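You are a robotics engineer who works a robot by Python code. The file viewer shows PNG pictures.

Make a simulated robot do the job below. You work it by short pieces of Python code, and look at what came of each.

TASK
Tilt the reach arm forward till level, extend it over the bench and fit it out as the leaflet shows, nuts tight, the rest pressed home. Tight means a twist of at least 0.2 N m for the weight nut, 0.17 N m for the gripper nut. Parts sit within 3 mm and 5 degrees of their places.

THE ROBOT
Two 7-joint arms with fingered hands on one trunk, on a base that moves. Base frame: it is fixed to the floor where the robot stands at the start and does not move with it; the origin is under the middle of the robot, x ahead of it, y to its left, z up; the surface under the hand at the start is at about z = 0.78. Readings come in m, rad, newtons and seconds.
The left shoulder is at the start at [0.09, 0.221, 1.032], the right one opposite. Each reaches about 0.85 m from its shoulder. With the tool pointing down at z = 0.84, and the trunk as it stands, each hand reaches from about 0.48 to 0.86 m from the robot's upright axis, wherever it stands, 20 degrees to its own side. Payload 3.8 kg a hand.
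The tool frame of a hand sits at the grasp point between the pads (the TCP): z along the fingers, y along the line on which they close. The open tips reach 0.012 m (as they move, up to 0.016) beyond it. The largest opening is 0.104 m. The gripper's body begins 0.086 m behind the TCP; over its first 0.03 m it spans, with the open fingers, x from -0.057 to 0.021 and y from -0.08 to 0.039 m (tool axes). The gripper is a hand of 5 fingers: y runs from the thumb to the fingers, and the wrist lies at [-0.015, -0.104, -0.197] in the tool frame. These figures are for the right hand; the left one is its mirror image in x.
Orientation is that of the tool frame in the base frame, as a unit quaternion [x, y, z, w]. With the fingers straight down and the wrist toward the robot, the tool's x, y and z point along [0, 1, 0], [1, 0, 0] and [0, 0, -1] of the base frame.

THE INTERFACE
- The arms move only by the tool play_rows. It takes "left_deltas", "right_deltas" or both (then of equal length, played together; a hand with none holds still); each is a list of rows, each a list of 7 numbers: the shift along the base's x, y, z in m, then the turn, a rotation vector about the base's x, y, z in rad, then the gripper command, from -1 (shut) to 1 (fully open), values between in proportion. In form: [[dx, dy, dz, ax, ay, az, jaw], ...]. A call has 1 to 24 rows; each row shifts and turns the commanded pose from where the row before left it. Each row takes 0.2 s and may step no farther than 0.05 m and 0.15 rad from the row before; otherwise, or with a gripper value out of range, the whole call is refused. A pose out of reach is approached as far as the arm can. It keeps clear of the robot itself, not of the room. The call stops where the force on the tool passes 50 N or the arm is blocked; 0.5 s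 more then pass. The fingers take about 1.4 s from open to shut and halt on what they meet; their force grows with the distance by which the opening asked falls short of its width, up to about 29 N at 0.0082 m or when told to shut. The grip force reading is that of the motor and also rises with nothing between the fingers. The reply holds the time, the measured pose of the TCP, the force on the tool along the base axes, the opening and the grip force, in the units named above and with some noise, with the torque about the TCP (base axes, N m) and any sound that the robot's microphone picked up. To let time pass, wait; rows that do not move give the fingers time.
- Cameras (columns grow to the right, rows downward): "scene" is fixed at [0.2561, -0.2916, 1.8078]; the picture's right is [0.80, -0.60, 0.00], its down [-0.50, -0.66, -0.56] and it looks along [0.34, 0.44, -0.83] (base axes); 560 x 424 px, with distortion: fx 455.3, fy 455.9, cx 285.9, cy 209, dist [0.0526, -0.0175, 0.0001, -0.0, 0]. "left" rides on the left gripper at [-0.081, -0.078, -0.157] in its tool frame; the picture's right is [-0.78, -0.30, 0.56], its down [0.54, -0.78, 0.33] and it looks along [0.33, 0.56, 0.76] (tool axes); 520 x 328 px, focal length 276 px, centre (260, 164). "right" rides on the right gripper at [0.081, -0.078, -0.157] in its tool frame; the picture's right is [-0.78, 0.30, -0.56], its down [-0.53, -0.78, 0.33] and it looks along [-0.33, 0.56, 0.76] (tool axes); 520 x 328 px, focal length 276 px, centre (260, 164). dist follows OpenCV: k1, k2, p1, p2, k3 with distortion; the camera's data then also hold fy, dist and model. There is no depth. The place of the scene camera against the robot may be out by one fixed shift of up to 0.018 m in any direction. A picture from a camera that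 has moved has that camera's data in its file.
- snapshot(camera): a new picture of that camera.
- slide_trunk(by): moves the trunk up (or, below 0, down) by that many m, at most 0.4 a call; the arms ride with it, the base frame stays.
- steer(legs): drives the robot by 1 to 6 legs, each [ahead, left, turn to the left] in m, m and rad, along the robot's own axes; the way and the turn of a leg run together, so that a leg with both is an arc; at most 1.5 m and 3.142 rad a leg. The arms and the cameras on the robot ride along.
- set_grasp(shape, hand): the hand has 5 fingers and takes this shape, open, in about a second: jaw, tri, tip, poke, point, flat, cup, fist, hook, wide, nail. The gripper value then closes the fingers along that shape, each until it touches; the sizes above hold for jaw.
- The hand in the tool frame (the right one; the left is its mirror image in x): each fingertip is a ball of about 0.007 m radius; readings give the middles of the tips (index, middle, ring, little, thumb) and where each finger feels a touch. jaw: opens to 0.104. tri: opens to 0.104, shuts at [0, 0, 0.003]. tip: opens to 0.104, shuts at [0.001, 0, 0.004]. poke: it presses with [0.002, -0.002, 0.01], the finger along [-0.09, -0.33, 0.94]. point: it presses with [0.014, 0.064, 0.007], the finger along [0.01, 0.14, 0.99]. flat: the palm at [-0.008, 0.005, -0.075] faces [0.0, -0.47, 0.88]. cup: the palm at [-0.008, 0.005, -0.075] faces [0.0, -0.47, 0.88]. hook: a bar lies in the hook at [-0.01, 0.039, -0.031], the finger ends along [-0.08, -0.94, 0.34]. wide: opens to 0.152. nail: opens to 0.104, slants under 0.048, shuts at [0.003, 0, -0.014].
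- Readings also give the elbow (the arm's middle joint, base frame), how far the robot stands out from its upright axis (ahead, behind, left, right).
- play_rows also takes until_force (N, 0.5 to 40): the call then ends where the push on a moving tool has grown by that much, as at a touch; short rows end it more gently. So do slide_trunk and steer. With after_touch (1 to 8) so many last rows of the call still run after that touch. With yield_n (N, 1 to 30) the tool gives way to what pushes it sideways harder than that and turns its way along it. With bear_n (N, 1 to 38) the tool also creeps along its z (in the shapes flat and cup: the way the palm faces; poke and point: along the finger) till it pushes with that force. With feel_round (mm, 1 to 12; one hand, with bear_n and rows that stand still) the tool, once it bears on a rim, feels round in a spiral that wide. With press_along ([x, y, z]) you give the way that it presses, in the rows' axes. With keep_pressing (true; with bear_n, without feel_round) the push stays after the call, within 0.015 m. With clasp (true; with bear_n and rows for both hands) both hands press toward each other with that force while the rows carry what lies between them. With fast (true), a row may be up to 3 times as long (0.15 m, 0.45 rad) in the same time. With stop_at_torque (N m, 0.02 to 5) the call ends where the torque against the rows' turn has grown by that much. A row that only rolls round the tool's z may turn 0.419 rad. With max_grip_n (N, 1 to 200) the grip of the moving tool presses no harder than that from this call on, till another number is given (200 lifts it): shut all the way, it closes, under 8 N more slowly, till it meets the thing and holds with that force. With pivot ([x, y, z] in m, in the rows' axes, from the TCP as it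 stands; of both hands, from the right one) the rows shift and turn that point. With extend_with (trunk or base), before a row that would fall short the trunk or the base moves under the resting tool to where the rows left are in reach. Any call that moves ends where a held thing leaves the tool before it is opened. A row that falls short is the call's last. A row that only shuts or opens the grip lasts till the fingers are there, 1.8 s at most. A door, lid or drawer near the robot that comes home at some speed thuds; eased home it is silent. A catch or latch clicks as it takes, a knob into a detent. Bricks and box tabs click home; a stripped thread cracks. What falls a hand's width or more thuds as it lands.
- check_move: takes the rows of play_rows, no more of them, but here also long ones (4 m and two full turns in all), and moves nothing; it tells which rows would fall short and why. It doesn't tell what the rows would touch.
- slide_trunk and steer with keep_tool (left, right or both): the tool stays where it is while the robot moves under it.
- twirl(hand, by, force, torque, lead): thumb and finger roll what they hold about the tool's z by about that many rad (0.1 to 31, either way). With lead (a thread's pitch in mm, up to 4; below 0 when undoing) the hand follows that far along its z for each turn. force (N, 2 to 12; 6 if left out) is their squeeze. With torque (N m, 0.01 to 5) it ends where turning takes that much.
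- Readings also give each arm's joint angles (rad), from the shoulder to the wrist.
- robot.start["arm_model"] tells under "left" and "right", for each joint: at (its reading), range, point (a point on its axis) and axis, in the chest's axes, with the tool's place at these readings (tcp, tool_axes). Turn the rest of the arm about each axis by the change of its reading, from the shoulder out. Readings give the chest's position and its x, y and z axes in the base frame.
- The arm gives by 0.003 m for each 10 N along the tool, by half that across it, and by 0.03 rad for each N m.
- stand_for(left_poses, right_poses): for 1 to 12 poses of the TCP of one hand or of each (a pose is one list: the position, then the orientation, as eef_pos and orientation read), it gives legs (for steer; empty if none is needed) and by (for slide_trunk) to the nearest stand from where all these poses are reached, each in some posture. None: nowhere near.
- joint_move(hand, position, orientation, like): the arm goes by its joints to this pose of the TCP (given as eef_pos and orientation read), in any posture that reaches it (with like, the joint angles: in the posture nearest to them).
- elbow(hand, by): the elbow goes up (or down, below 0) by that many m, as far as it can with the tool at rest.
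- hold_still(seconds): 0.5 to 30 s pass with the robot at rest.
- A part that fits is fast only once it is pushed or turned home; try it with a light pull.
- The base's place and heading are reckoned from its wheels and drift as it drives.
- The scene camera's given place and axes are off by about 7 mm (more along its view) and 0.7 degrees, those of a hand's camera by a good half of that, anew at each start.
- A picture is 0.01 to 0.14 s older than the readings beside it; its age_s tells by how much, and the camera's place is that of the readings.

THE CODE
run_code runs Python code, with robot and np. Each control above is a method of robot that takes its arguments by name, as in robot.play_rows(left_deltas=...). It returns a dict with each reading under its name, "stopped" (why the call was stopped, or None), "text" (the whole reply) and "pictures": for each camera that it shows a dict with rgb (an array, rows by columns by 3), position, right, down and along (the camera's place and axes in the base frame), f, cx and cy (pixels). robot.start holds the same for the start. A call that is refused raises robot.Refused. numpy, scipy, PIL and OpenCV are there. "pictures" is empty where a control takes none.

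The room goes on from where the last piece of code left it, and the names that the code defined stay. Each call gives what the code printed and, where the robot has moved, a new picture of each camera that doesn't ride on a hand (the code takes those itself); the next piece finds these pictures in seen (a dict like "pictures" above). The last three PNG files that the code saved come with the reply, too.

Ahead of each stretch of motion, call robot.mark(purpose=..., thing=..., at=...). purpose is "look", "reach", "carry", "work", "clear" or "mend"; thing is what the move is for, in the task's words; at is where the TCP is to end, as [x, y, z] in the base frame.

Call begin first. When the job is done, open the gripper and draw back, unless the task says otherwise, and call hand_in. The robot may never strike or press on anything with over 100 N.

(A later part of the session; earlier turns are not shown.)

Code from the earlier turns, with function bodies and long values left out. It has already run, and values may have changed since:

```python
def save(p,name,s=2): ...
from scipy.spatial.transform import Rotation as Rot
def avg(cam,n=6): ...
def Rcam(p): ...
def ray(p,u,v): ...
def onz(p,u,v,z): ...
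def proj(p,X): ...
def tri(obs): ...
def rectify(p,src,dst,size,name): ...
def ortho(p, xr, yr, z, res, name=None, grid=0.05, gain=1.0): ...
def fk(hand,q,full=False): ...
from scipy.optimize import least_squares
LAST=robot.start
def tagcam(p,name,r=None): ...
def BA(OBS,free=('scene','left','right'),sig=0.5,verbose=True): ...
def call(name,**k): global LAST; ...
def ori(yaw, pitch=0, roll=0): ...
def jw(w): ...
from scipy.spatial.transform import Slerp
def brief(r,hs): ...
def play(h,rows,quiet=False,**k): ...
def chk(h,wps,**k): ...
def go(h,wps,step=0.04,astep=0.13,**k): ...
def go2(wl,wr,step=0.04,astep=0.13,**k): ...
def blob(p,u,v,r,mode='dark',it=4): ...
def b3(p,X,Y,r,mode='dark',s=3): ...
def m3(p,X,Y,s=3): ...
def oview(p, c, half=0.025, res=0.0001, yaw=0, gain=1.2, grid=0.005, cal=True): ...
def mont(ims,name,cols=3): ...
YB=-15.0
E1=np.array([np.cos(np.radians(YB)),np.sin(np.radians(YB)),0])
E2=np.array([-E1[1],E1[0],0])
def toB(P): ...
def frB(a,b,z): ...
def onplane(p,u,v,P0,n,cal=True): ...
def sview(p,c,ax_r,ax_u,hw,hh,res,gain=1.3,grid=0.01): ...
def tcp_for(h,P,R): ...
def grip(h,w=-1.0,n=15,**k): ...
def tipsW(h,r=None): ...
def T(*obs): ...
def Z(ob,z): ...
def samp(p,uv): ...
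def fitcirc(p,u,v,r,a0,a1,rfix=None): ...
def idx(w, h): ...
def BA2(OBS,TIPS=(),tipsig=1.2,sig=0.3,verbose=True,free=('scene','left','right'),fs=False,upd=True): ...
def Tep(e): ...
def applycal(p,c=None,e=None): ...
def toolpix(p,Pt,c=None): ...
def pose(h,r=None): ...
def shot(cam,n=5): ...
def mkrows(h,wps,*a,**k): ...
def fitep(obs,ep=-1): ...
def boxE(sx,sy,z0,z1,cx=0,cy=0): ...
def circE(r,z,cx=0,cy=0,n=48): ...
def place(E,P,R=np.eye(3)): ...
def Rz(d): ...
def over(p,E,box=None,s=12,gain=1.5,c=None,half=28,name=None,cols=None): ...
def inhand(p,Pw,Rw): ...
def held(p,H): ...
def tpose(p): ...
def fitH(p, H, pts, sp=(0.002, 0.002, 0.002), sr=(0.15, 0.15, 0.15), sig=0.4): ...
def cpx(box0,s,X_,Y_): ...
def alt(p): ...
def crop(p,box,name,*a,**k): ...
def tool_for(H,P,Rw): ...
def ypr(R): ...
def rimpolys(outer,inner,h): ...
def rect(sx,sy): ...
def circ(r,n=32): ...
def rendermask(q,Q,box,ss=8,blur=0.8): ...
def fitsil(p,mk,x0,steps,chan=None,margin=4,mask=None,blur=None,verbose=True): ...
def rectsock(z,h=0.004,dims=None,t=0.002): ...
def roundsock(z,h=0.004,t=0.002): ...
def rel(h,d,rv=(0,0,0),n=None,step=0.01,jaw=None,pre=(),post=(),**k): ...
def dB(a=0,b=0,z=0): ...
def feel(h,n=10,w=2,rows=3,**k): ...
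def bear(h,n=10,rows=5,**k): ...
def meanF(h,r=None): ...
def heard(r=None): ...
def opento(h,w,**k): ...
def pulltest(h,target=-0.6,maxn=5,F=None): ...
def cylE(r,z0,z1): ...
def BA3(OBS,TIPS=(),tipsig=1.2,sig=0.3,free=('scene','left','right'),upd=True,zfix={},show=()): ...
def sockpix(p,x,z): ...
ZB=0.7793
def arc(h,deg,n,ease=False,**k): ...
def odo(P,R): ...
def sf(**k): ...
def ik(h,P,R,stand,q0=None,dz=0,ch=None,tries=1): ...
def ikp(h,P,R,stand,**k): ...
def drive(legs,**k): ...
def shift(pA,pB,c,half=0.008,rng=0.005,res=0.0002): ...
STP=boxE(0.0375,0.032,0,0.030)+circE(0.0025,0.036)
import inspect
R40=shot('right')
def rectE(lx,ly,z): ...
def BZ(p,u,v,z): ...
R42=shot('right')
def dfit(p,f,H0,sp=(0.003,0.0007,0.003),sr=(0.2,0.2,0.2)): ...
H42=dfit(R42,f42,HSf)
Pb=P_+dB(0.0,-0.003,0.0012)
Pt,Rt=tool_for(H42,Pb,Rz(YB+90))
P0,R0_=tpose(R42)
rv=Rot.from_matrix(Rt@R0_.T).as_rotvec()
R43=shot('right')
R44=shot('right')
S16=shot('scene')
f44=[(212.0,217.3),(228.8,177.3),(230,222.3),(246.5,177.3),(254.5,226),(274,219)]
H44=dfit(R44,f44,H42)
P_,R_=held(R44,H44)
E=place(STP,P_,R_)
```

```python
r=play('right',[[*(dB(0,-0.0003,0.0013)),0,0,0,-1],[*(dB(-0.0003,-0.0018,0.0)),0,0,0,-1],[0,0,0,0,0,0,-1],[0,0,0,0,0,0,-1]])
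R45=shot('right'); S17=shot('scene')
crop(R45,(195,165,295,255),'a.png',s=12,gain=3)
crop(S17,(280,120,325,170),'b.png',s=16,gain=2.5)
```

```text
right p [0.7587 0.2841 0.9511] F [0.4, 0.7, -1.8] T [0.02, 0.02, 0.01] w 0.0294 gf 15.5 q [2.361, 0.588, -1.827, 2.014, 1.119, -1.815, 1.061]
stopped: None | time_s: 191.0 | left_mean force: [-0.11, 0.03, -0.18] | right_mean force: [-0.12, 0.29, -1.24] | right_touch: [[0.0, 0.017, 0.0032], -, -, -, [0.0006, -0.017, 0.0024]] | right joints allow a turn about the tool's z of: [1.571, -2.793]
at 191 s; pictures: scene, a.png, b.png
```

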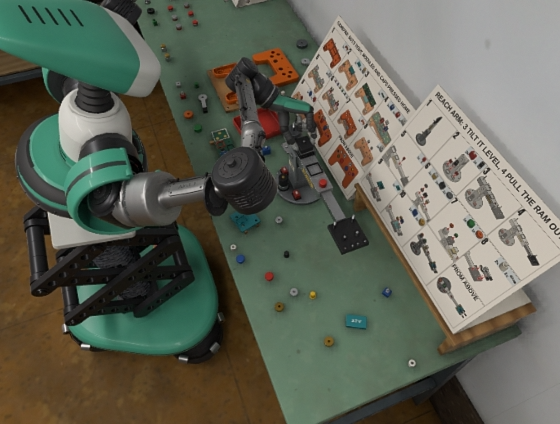

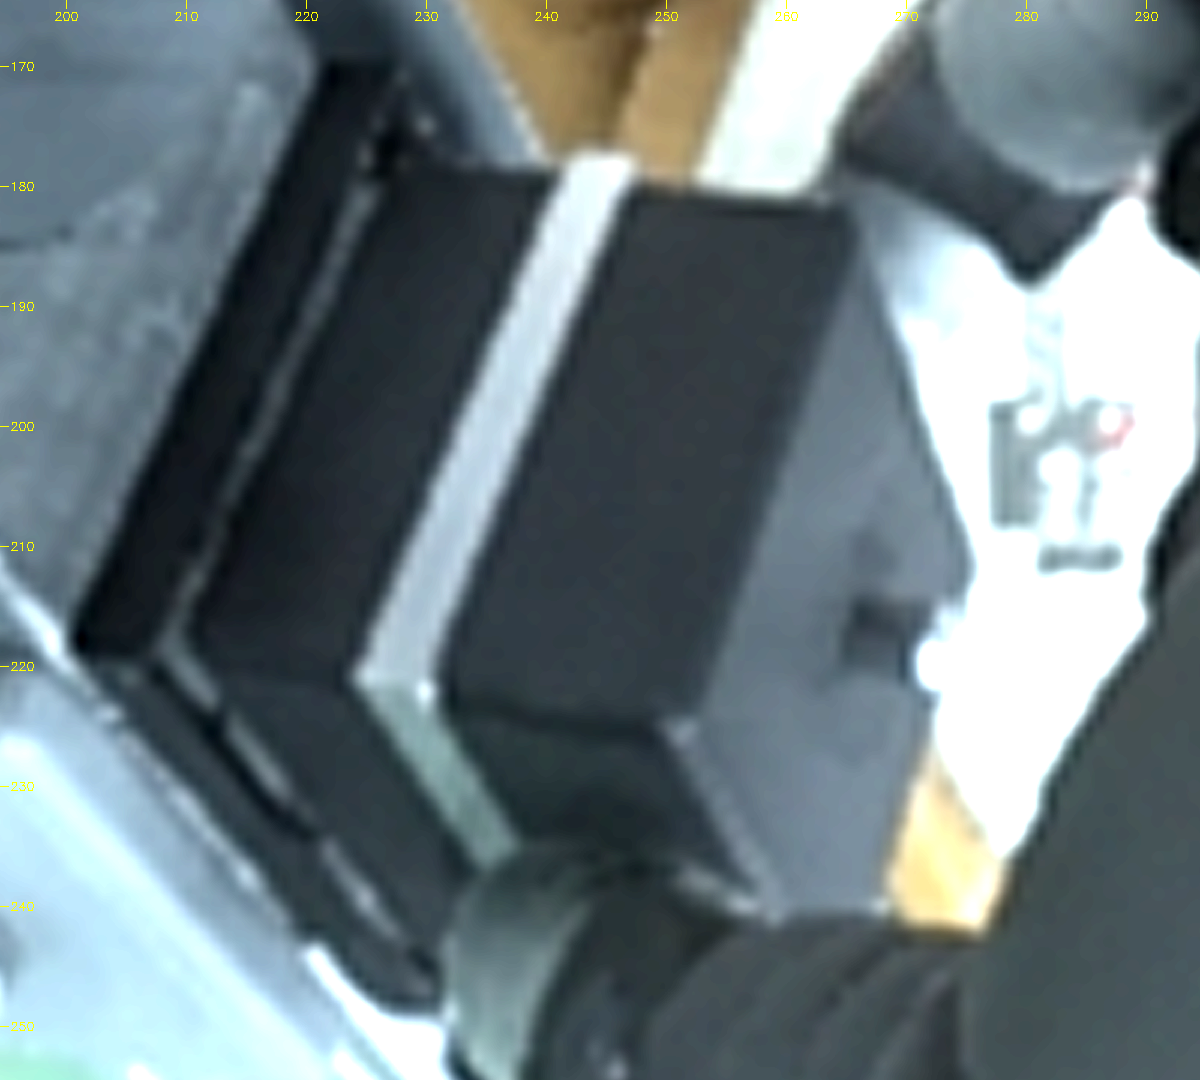

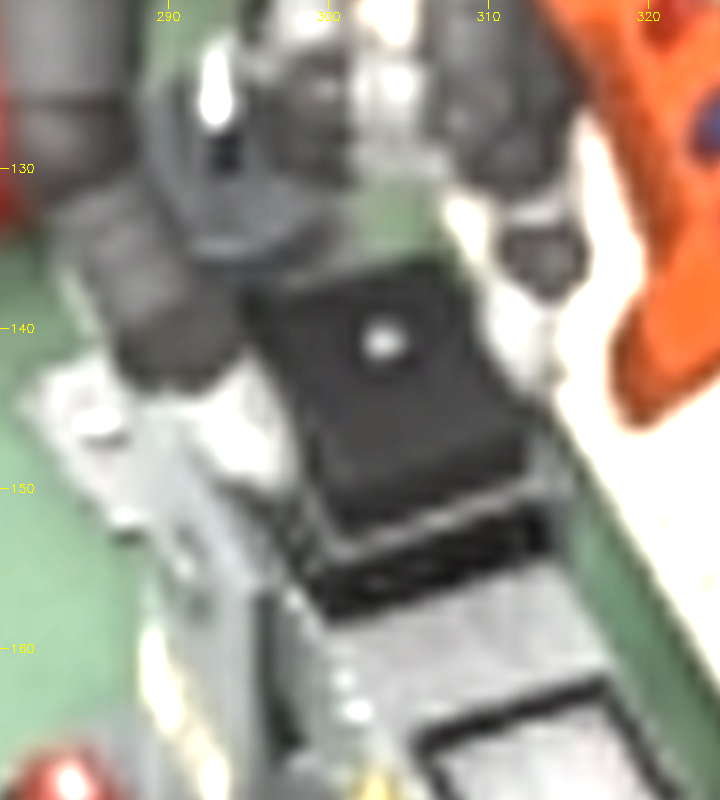

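```python
f45=[(209.5,218.5),(227,178),(227.3,221.5),(244.5,177.5),(251.3,225),(273,218.7)]
H45=dfit(R45,f45,H44)
robot.mark(purpose='work',thing='stepper motor',at=[float(x) for x in pose('right')[0]-[0,0,0.003]])
r=rel('right',dB(0,0.0005,-0.007),n=4,until_force=11)
print(heard())
R46=shot('right'); S18=shot('scene')
crop(R46,(195,165,295,255),'a.png',s=12,gain=3)
crop(S18,(280,120,325,170),'b.png',s=16,gain=2.5)
```

```text
dH mm [-0.3  0.8 -0.1] deg [-0.1  3.8 -0.8] res [ 0.9  0.   0.5 -0.5 -0.3  0.1 -1.  -0.1 -0.1 -0.2 -0.1  0.5]
[  1.5  -6.9 927.7] [89.74885547 -2.70743896 -0.80026178]
[[-14.5  11.9 928.4]
 [ 17.5  11.8 928.8]
 [-14.6 -25.5 926.6]
 [ 17.4 -25.7 927. ]]
right p [0.7597 0.2849 0.949 ] F [0.8, 1.9, 5.8] T [0.0, 0.05, -0.08] w 0.0294 gf 16.0 q [2.353, 0.585, -1.831, 2.014, 1.11, -1.815, 1.07]
stopped: None | time_s: 192.1 | right_touch: [[-0.0001, 0.0172, 0.0037], -, -, -, [0.0003, -0.0175, 0.0034]] | right joints allow a turn about the tool's z of: [1.571, -2.793] | heard: snap
['heard: snap']
at 192 s; pictures: scene, a.png, b.png
```

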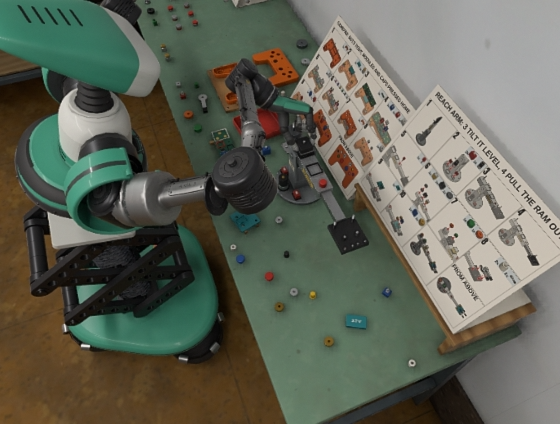

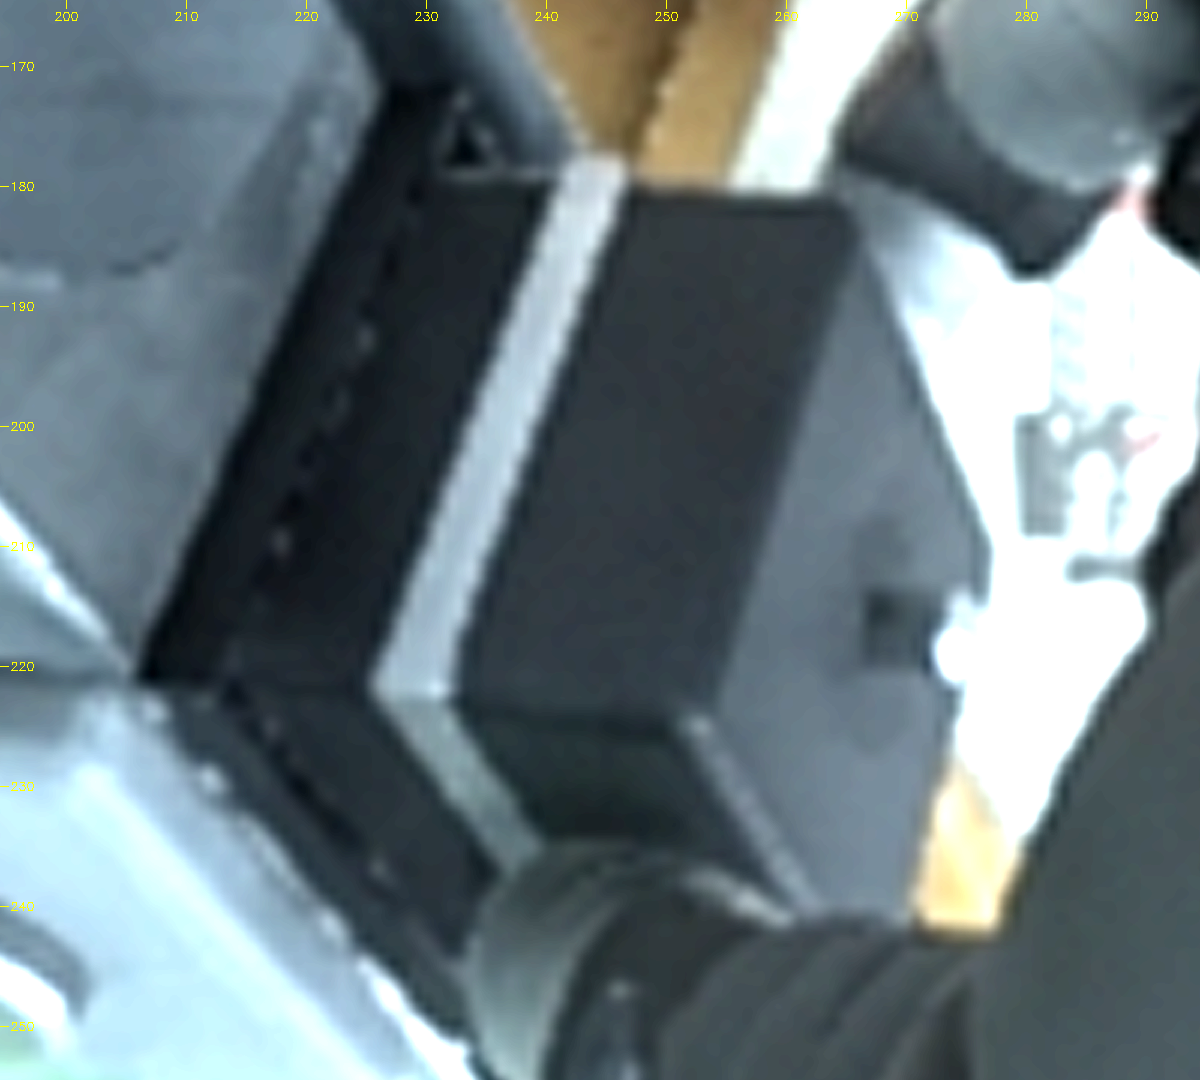

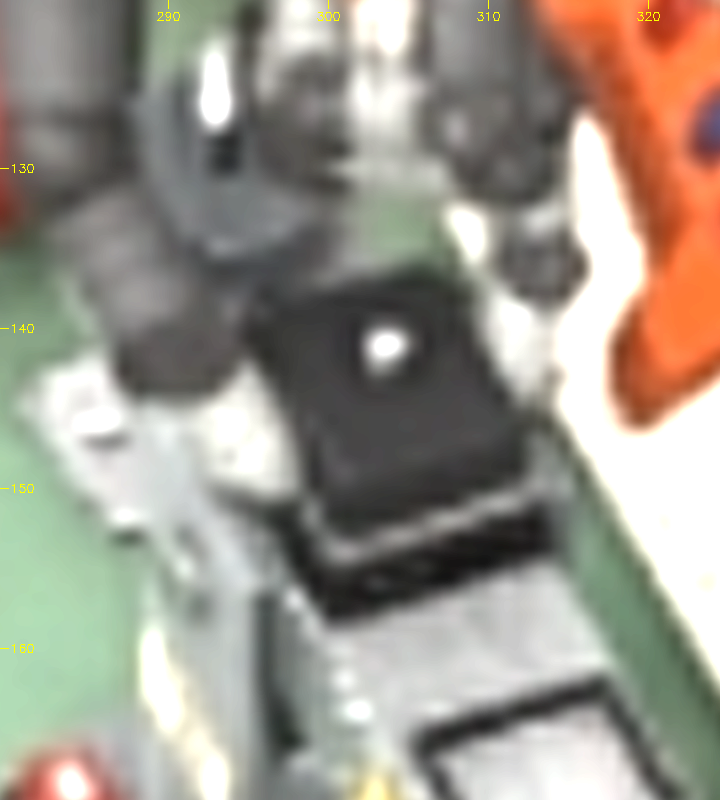

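```python
pulltest('right',target=-1.9)
R47=shot('right')
crop(R47,(195,165,295,255),'a.png',s=8,gain=3)
```

```text
0.0023 [0.763, 0.289, 0.9493] [2.32 2.7  1.78] [2.9, 1.3, 1.9] 16.3 []
0.0033 [0.7624, 0.289, 0.9471] [ 2.4   2.89 -0.51] [2.9, 2.5, -0.8] 15.8 []
0.0037 [0.7624, 0.289, 0.9471] [ 3.27  2.98 -0.92] [2.5, 2.4, -1.3] 16.2 []
0.0041 [0.7625, 0.2891, 0.9471] [ 1.31  2.11 -1.37] [1.4, 2.0, -1.6] 15.9 []
0.0045 [0.7626, 0.2891, 0.9471] [ 1.42  1.98 -1.2 ] [1.8, 2.8, -0.5] 15.8 []
at 196 s; pictures: scene, a.png
```

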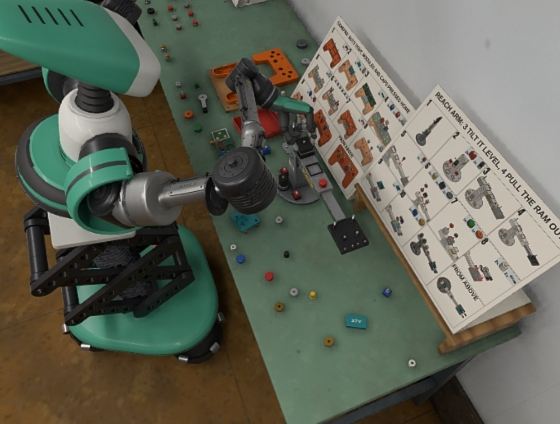

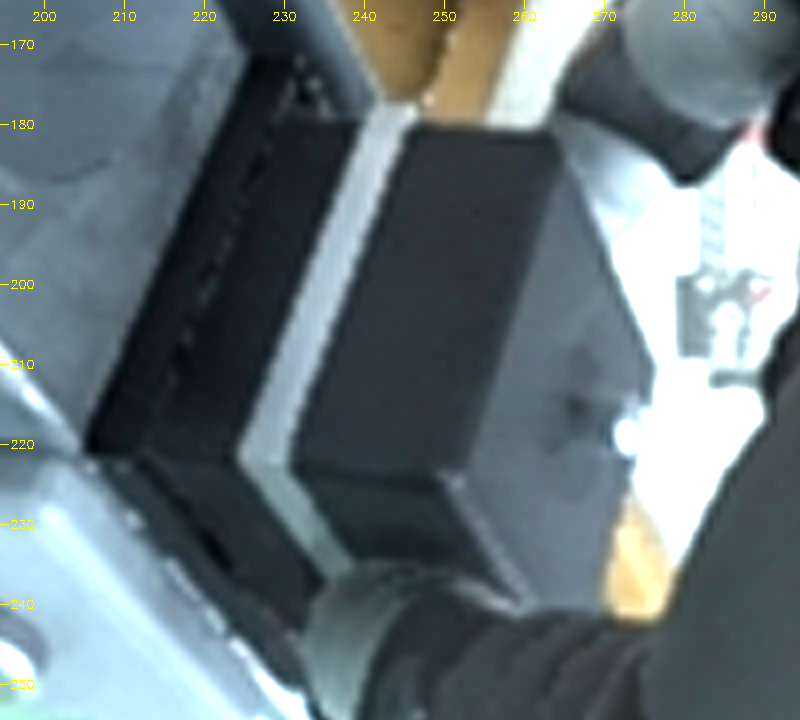

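```python
L34=shot('left'); S19=shot('scene')
save(L34,'a.png',3)
print(toB(pose('left')[0]),ypr(pose('left')[1]))
crop(S19,(150,0,350,150),'b.png',s=7,gain=1.3)
```

```text
[0.03402706 0.59901054 0.9809    ] [-25.   -0.6 -10. ]
at 196 s; pictures: a.png, b.png
```

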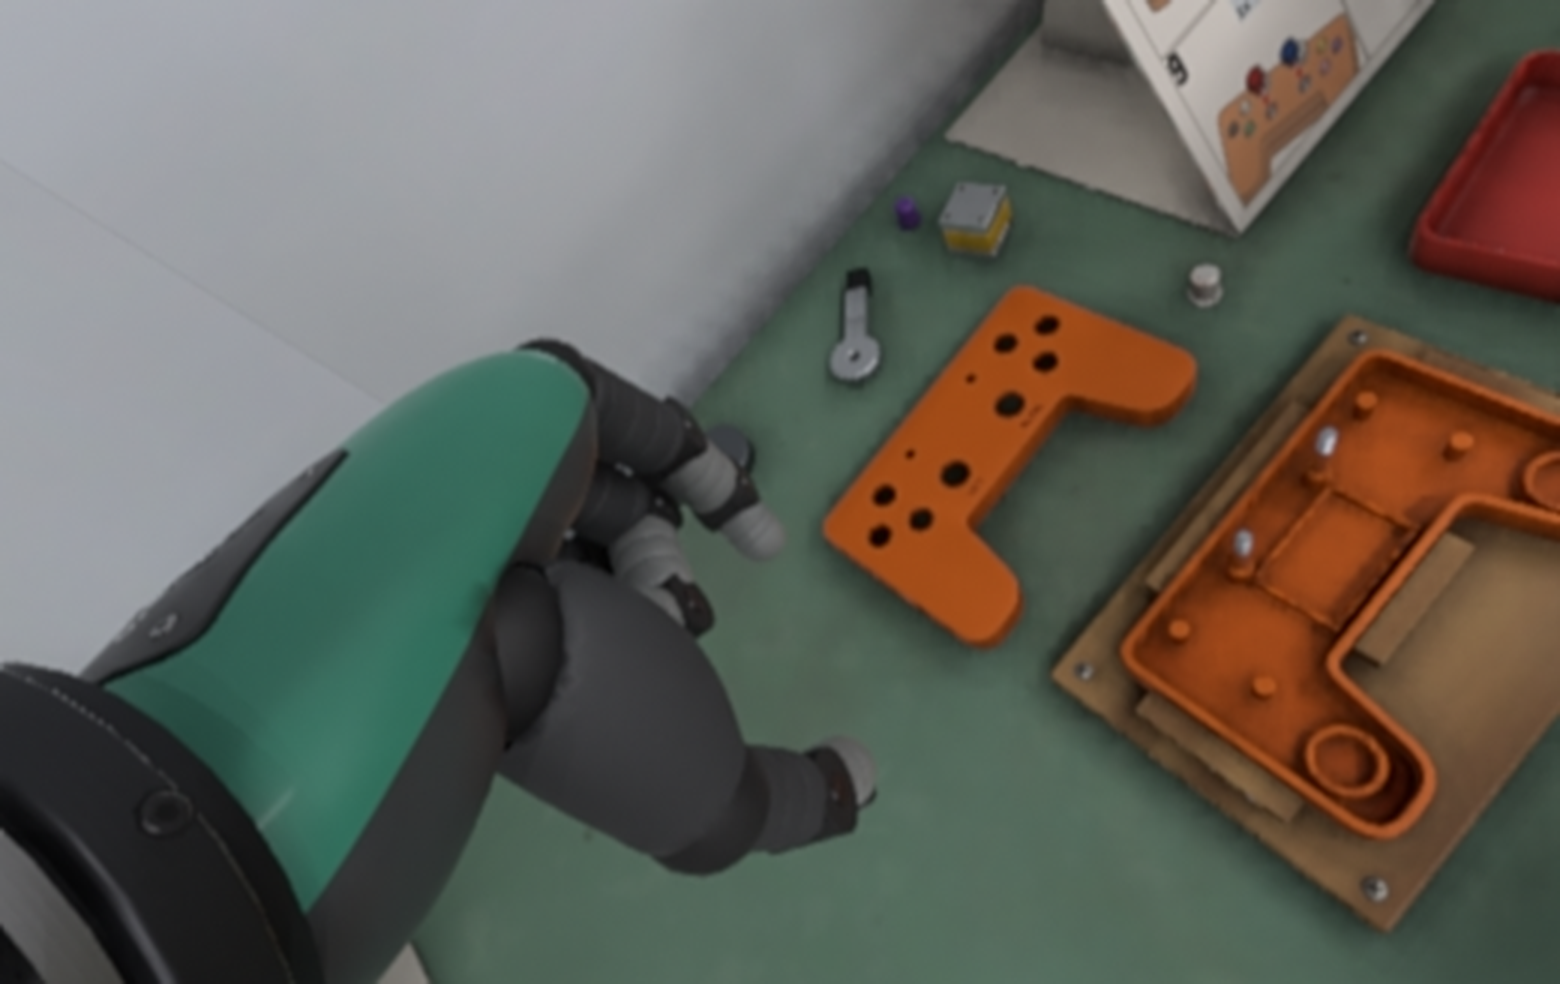

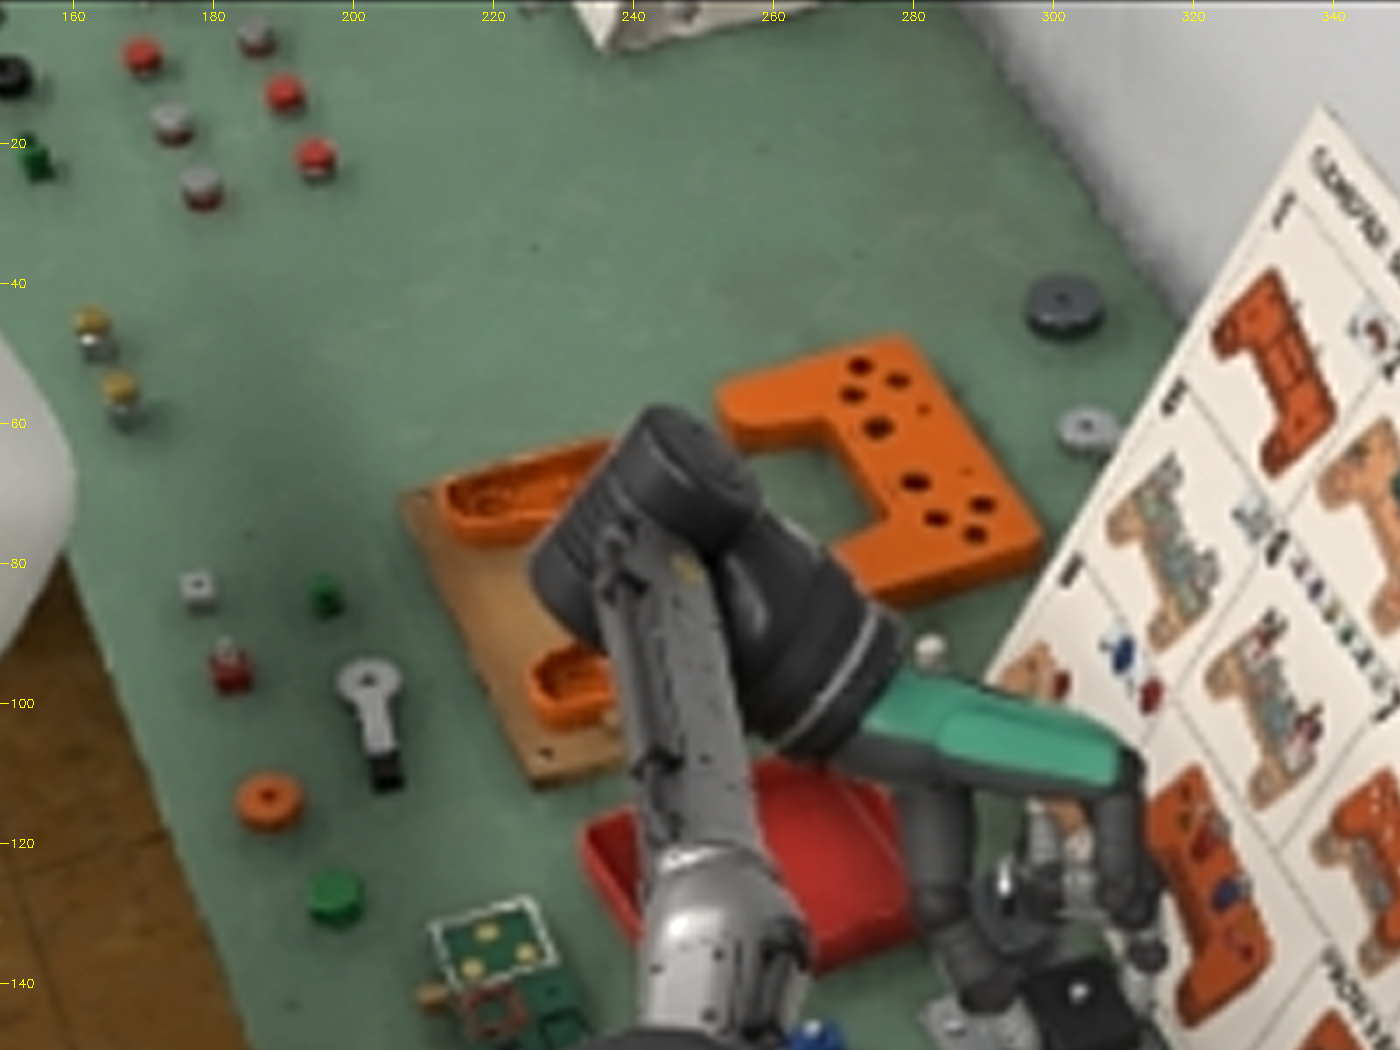

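```python
L34=shot('left',n=10)
crop(L34,(295,50,345,95),'a.png',s=24,gain=1.5)
```

```text
at 196 s; pictures: a.png
```

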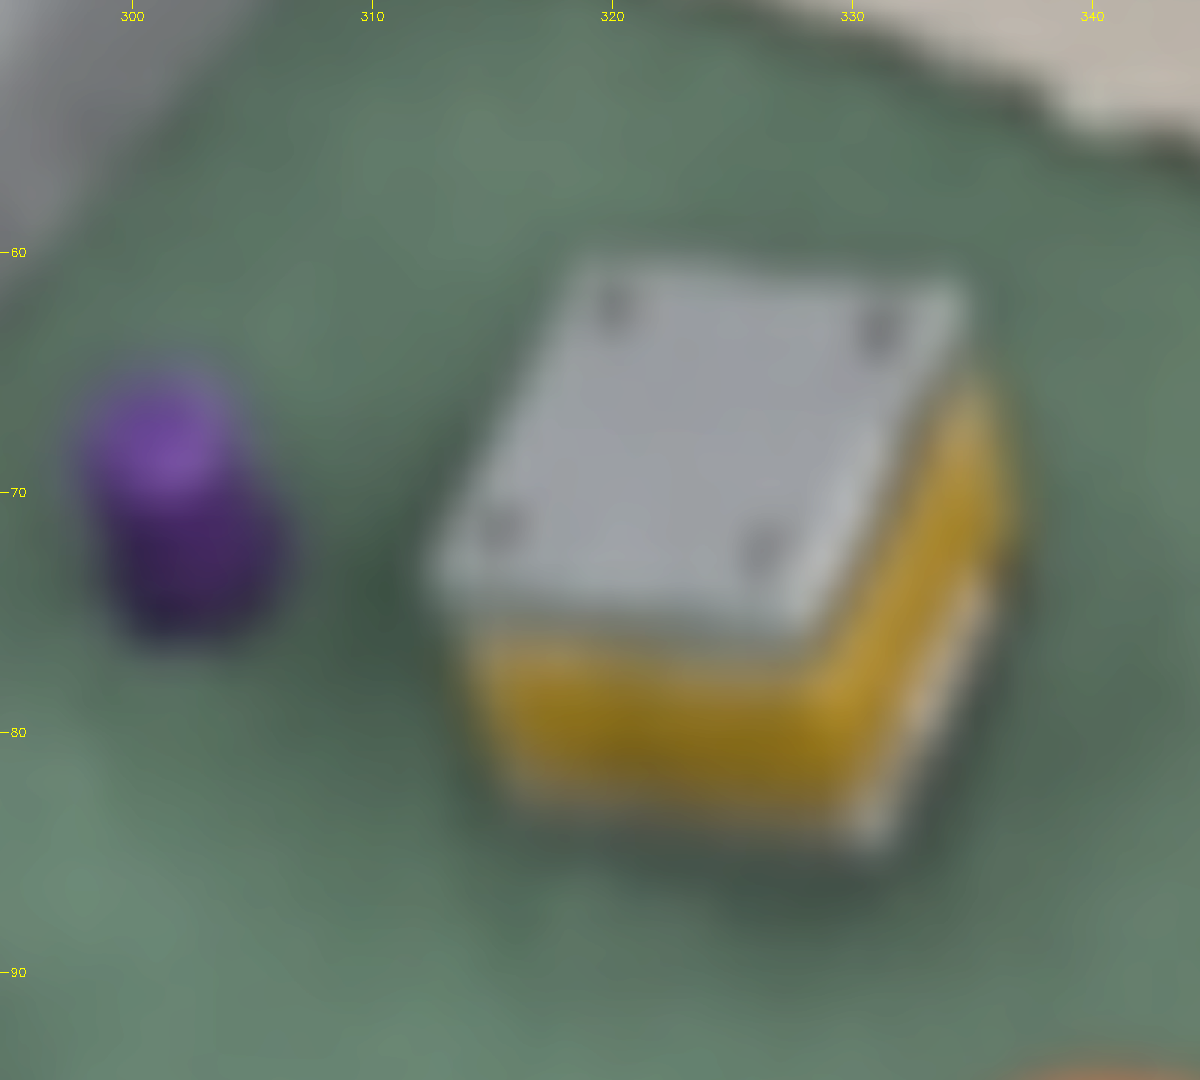

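```python
def fitbox(p,obs,x0,zb=ZB):
    # obs: (sx,sy,top?,u,v); x=(a,b,yawB deg,w,h)
    pc=applycal(p)
    def f(x):
        R_=Rz(YB+x[2]); r=[]
        for sx,sy,t,u,v in obs:
            P_=frB(x[0],x[1],zb)+R_@np.array([sx*x[3]/2,sy*x[3]/2,t*x[4]])
            r+=list(proj(pc,P_)-[u,v])
        return np.array(r)
    s=least_squares(f,x0,x_scale=[.001,.001,1,.001,.001]); print(np.round(s.x,4),np.round(s.fun,1)); return s.x
for uv in [(318.5,60.2),(335,61.2),(328.3,75.3),(311.8,73.7)]: print(BZ(L34,*uv,ZB+0.022))
for uv in [(331.3,85.5),(315.5,83.8),(337.3,72)]: print('bot',BZ(L34,*uv,ZB))
print('purple',BZ(L34,302.5,73,ZB), 'tent corner',BZ(L34,1240/3,232/3,ZB),BZ(L34,945/3,138/3,ZB),'orange corner',BZ(L34,1020/3,290/3,ZB+0.02),'white',BZ(L34,1205/3,293/3,ZB))
print('jaw ring',BZ(L34,854/3,356/3,0.787),'pad',BZ(L34,858/3,272/3,0.789))
```

```text
[237.4 358.2 801.3]
[209.3 349.  801.3]
[200.7 377.  801.3]
[228.9 386.  801.3]
bot [197.9 379.1 779.3]
bot [225.6 388.2 779.3]
bot [206.9 351.8 779.3]
purple [264.3 379.6 779.3] tent corner [ 95.3 313.6 779.3] [285.2 319.3 779.3] orange corner [158.3 401.2 799.3] white [ 88.7 351.5 779.3]
jaw ring [220.4 473.  787. ] pad [257.7 428.5 789. ]
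at 196 s; pictures: none, as the robot has not moved
```

```python
gbx=fitbox(L34,[(1,-1,1,318.5,60.2),(-1,-1,1,335,61.2),(-1,1,1,328.3,75.3),(1,1,1,311.8,73.7),(-1,1,0,331.3,85.5),(1,1,0,315.5,83.8),(-1,-1,0,337.3,72)],[0.218,0.37,18,0.028,0.024])
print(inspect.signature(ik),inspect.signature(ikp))
print(LAST['robot x, y, heading'],toB(np.r_[LAST['robot x, y, heading'][:2],0]))
print(LAST['left_joint angles'], [ (j['range']) for j in robot.start['arm_model']['left']['joints']] if 'joints' in robot.start['arm_model']['left'] else robot.start['arm_model']['left'].keys())
```

```text
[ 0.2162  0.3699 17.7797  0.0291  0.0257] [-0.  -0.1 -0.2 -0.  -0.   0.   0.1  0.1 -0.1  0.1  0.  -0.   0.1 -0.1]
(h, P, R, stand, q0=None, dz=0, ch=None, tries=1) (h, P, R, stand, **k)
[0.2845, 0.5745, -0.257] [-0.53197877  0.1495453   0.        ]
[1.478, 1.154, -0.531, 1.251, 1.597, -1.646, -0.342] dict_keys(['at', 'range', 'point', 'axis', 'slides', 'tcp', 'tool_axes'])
at 196 s; pictures: none, as the robot has not moved
```

```python
S19=shot('scene',n=10)
crop(S19,(170,75,225,145),'a.png',s=18,gain=1.3)
```

```text
at 196 s; pictures: a.png
```

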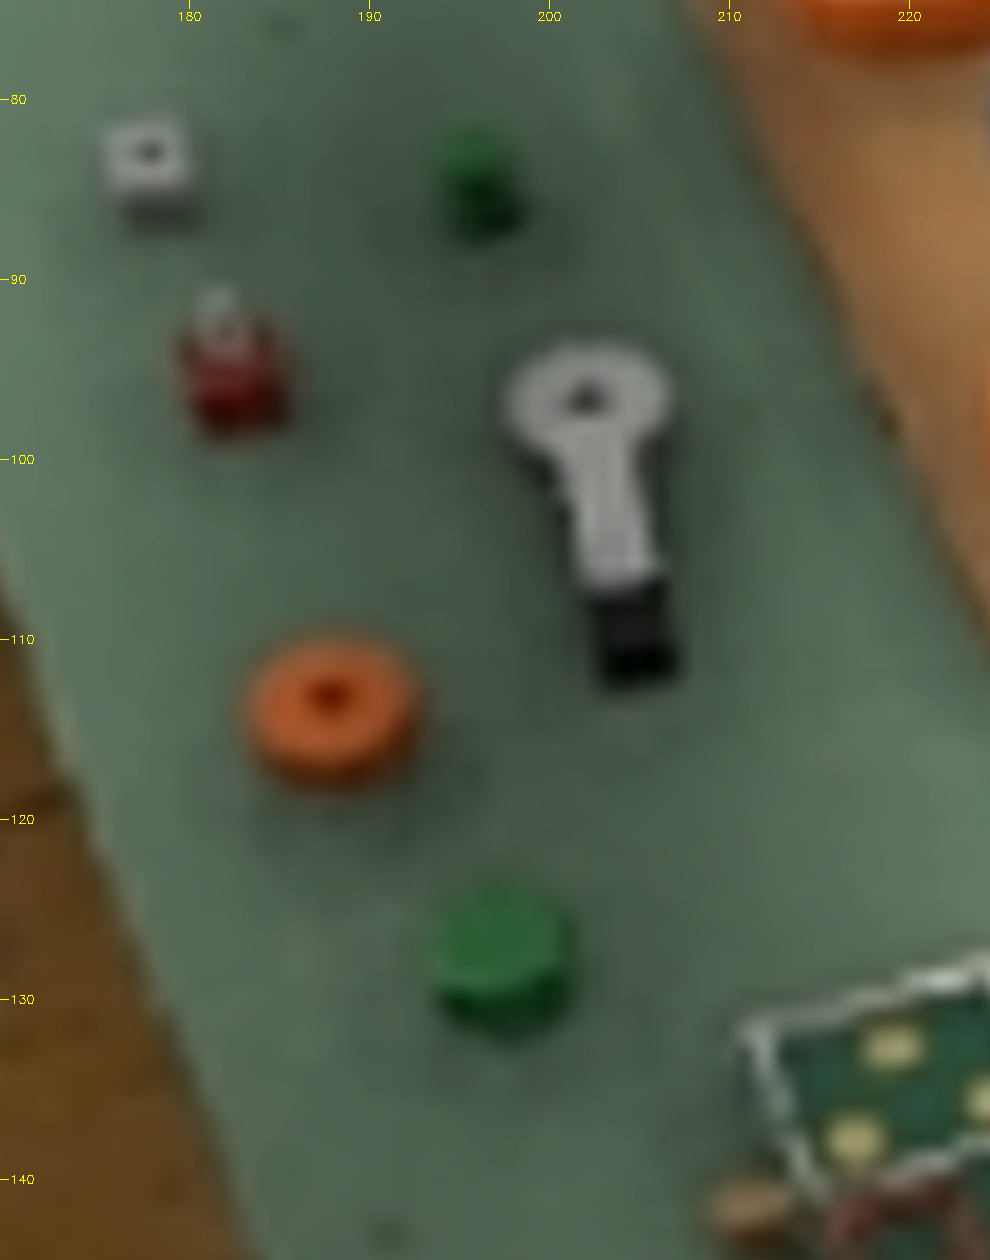

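```python
print(BZ(S19,197.2,126.7,ZB+0.012),BZ(S19,187.8,113.2,ZB+0.011),BZ(S19,202.2,96.6,ZB+0.008),BZ(S19,204.6,109,ZB+0.010))
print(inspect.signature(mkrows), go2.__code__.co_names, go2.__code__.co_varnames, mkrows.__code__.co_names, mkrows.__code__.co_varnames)
kn=frB(*(BZ(S19,197.2,126.7,ZB+0.012)[:2]/1000),ZB+0.012)
gb=frB(0.2162,0.3699,ZB)
RL=ori(YB+17.8,0,-20); RR=ori(YB+40,0,0)
PLh=tcp_for('left',gb+[0,0,0.017+0.05],RL)
PRh=tcp_for('right',kn+[0,0,0.055],RR)
Pc,Rc=pose('right')
def mid(Ra,Rb,t): return Slerp([0,1],Rot.from_matrix([Ra,Rb]))(t).as_matrix()
wr=[(Pc+[0,0,0.05]+E2*0.01,Rc,jw(0.046)),(frB(-0.11,0.14,0.99),mid(Rc,RR,0.5),jw(0.04)),(PRh,RR,jw(0.034))]
wl=[(PLh+[0,0,0.04]+E2*0.04-E1*0.04,RL,jw(0.042)),(PLh,RL,jw(0.042))]
chk('right',wr); chk('left',wl)
print(ikp('left',frB(0.0028,-0.073,0.945),ori(YB,0,-20),(-0.532,0.15,0)))
```

```text
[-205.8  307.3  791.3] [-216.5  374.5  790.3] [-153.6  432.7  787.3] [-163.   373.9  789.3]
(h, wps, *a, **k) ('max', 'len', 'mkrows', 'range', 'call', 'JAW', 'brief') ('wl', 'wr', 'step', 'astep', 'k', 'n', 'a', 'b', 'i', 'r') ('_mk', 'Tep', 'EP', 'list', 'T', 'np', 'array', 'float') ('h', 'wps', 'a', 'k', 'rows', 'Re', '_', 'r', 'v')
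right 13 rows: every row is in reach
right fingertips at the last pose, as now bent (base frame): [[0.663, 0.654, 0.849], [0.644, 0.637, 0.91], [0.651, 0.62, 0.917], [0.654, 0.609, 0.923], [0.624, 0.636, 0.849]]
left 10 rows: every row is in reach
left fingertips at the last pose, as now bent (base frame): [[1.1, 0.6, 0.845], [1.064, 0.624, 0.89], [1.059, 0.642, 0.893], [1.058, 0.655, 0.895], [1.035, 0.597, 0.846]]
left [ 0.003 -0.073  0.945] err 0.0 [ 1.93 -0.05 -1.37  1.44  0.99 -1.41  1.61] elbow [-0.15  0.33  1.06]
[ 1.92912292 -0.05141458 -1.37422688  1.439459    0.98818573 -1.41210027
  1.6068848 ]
at 196 s; pictures: scene
```

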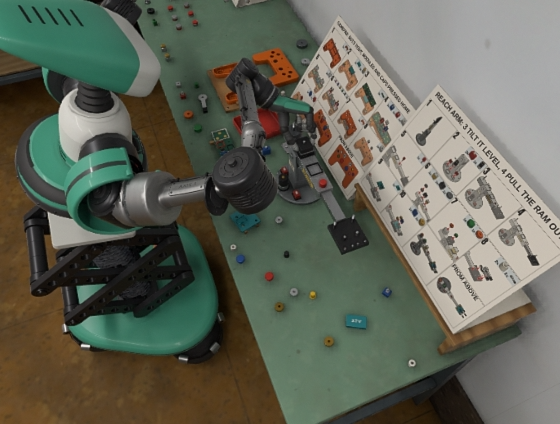

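```python
print(robot.start['arm_model']['left']['range'],robot.start['arm_model']['right']['range'])
robot.mark(purpose='clear',thing='stepper motor',at=[float(x) for x in wr[0][0]])
opento('right',0.046)
Pc,Rc=pose('right')
wr[0]=(Pc+[0,0,0.05]+E2*0.01,Rc,jw(0.046))
robot.mark(purpose='reach',thing='gearbox (left hand) and green knob (right hand)',at=[float(x) for x in PLh])
go2(wl,wr,step=0.035)
L35=shot('left'); R48=shot('right')
save(L35,'a.png',3); save(R48,'b.png',3)
```

```text
[[-1.15192, 2.96706], [-0.40143, 2.56563], [-2.56563, 2.56563], [0.03491, 2.51327], [-2.86234, 2.86234], [-2.00713, 2.00713], [-3.00197, 3.00197]] [[-1.15192, 2.96706], [-0.40143, 2.56563], [-2.56563, 2.56563], [0.03491, 2.51327], [-2.86234, 2.86234], [-2.00713, 2.00713], [-3.00197, 3.00197]]
right p [0.7601 0.284  0.9492] F [-0.1, -0.9, 1.0] T [-0.01, 0.0, -0.02] w 0.0464 gf 0.1 q [2.354, 0.588, -1.829, 2.014, 1.114, -1.815, 1.065]
stopped: None | time_s: 197.1 | left_mean force: [-0.07, -0.17, -0.07] | right_mean force: [0.39, 0.9, -0.46] | right joints allow a turn about the tool's z of: [1.571, -2.793]
left p [1.0649 0.5945 0.8514] F [0.8, -0.8, -0.4] T [0.04, 0.03, -0.04] w 0.0416 gf 0.0 q [1.428, 0.616, -0.824, 1.246, 0.857, -1.196, 0.841]
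right p [0.6396 0.6418 0.8487] F [0.4, 0.3, -0.5] T [-0.04, 0.0, 0.01] w 0.032 gf 0.0 q [2.162, 0.093, -1.679, 2.162, 1.119, -1.246, 1.527]
stopped: None | time_s: 200.6 | left joints allow a turn about the tool's z of: [1.222, -1.222] | right joints allow a turn about the tool's z of: [0.698, -3.316]
at 201 s; pictures: scene, a.png, b.png
```

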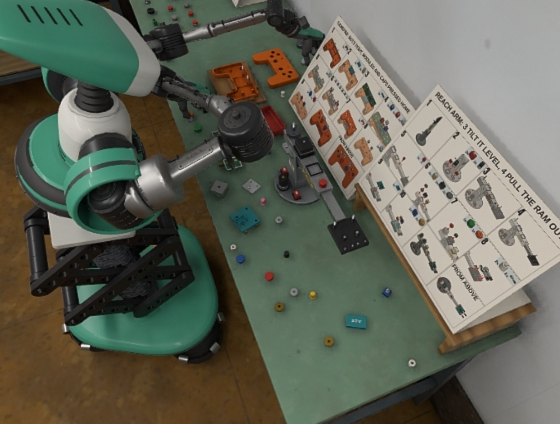

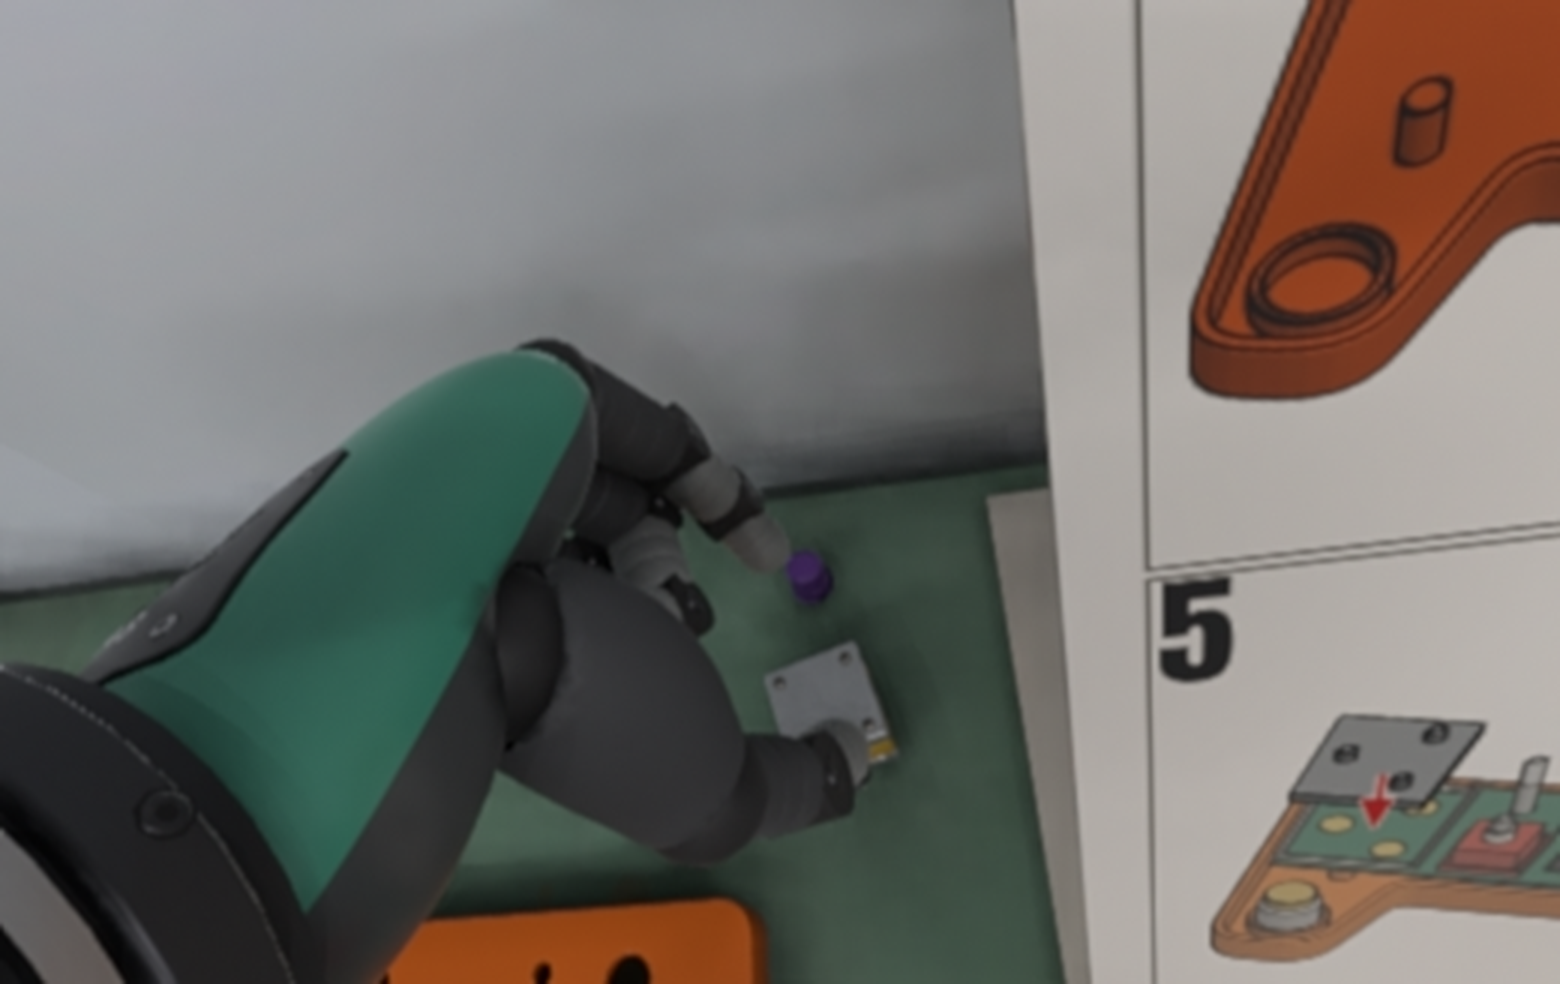

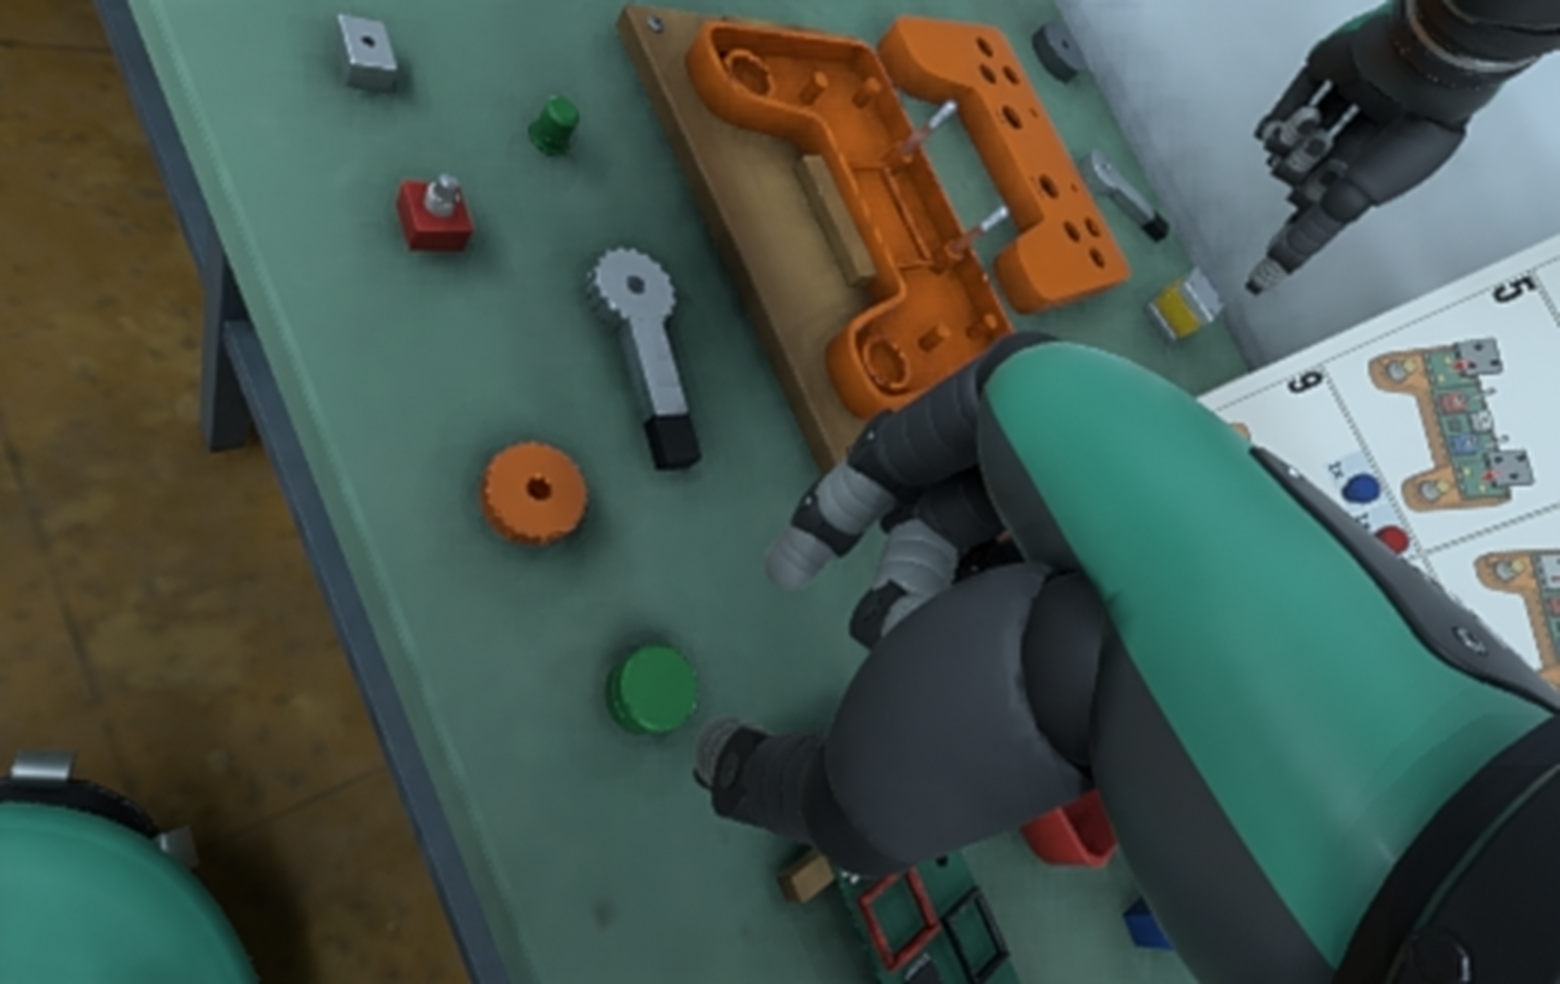

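```python
print('cam',toB(applycal(L35)['position']))
S20=shot('scene')
crop(S20,(270,0,380,110),'c.png',s=9,gain=1.3)
crop(L35,(250,205,310,265),'a.png',s=18,gain=1.5)
crop(R48,(195,205,245,255),'b.png',s=20,gain=1.5)
```

```text
cam [0.14552098 0.32724346 1.03138804]
at 201 s; pictures: c.png, a.png, b.png
```

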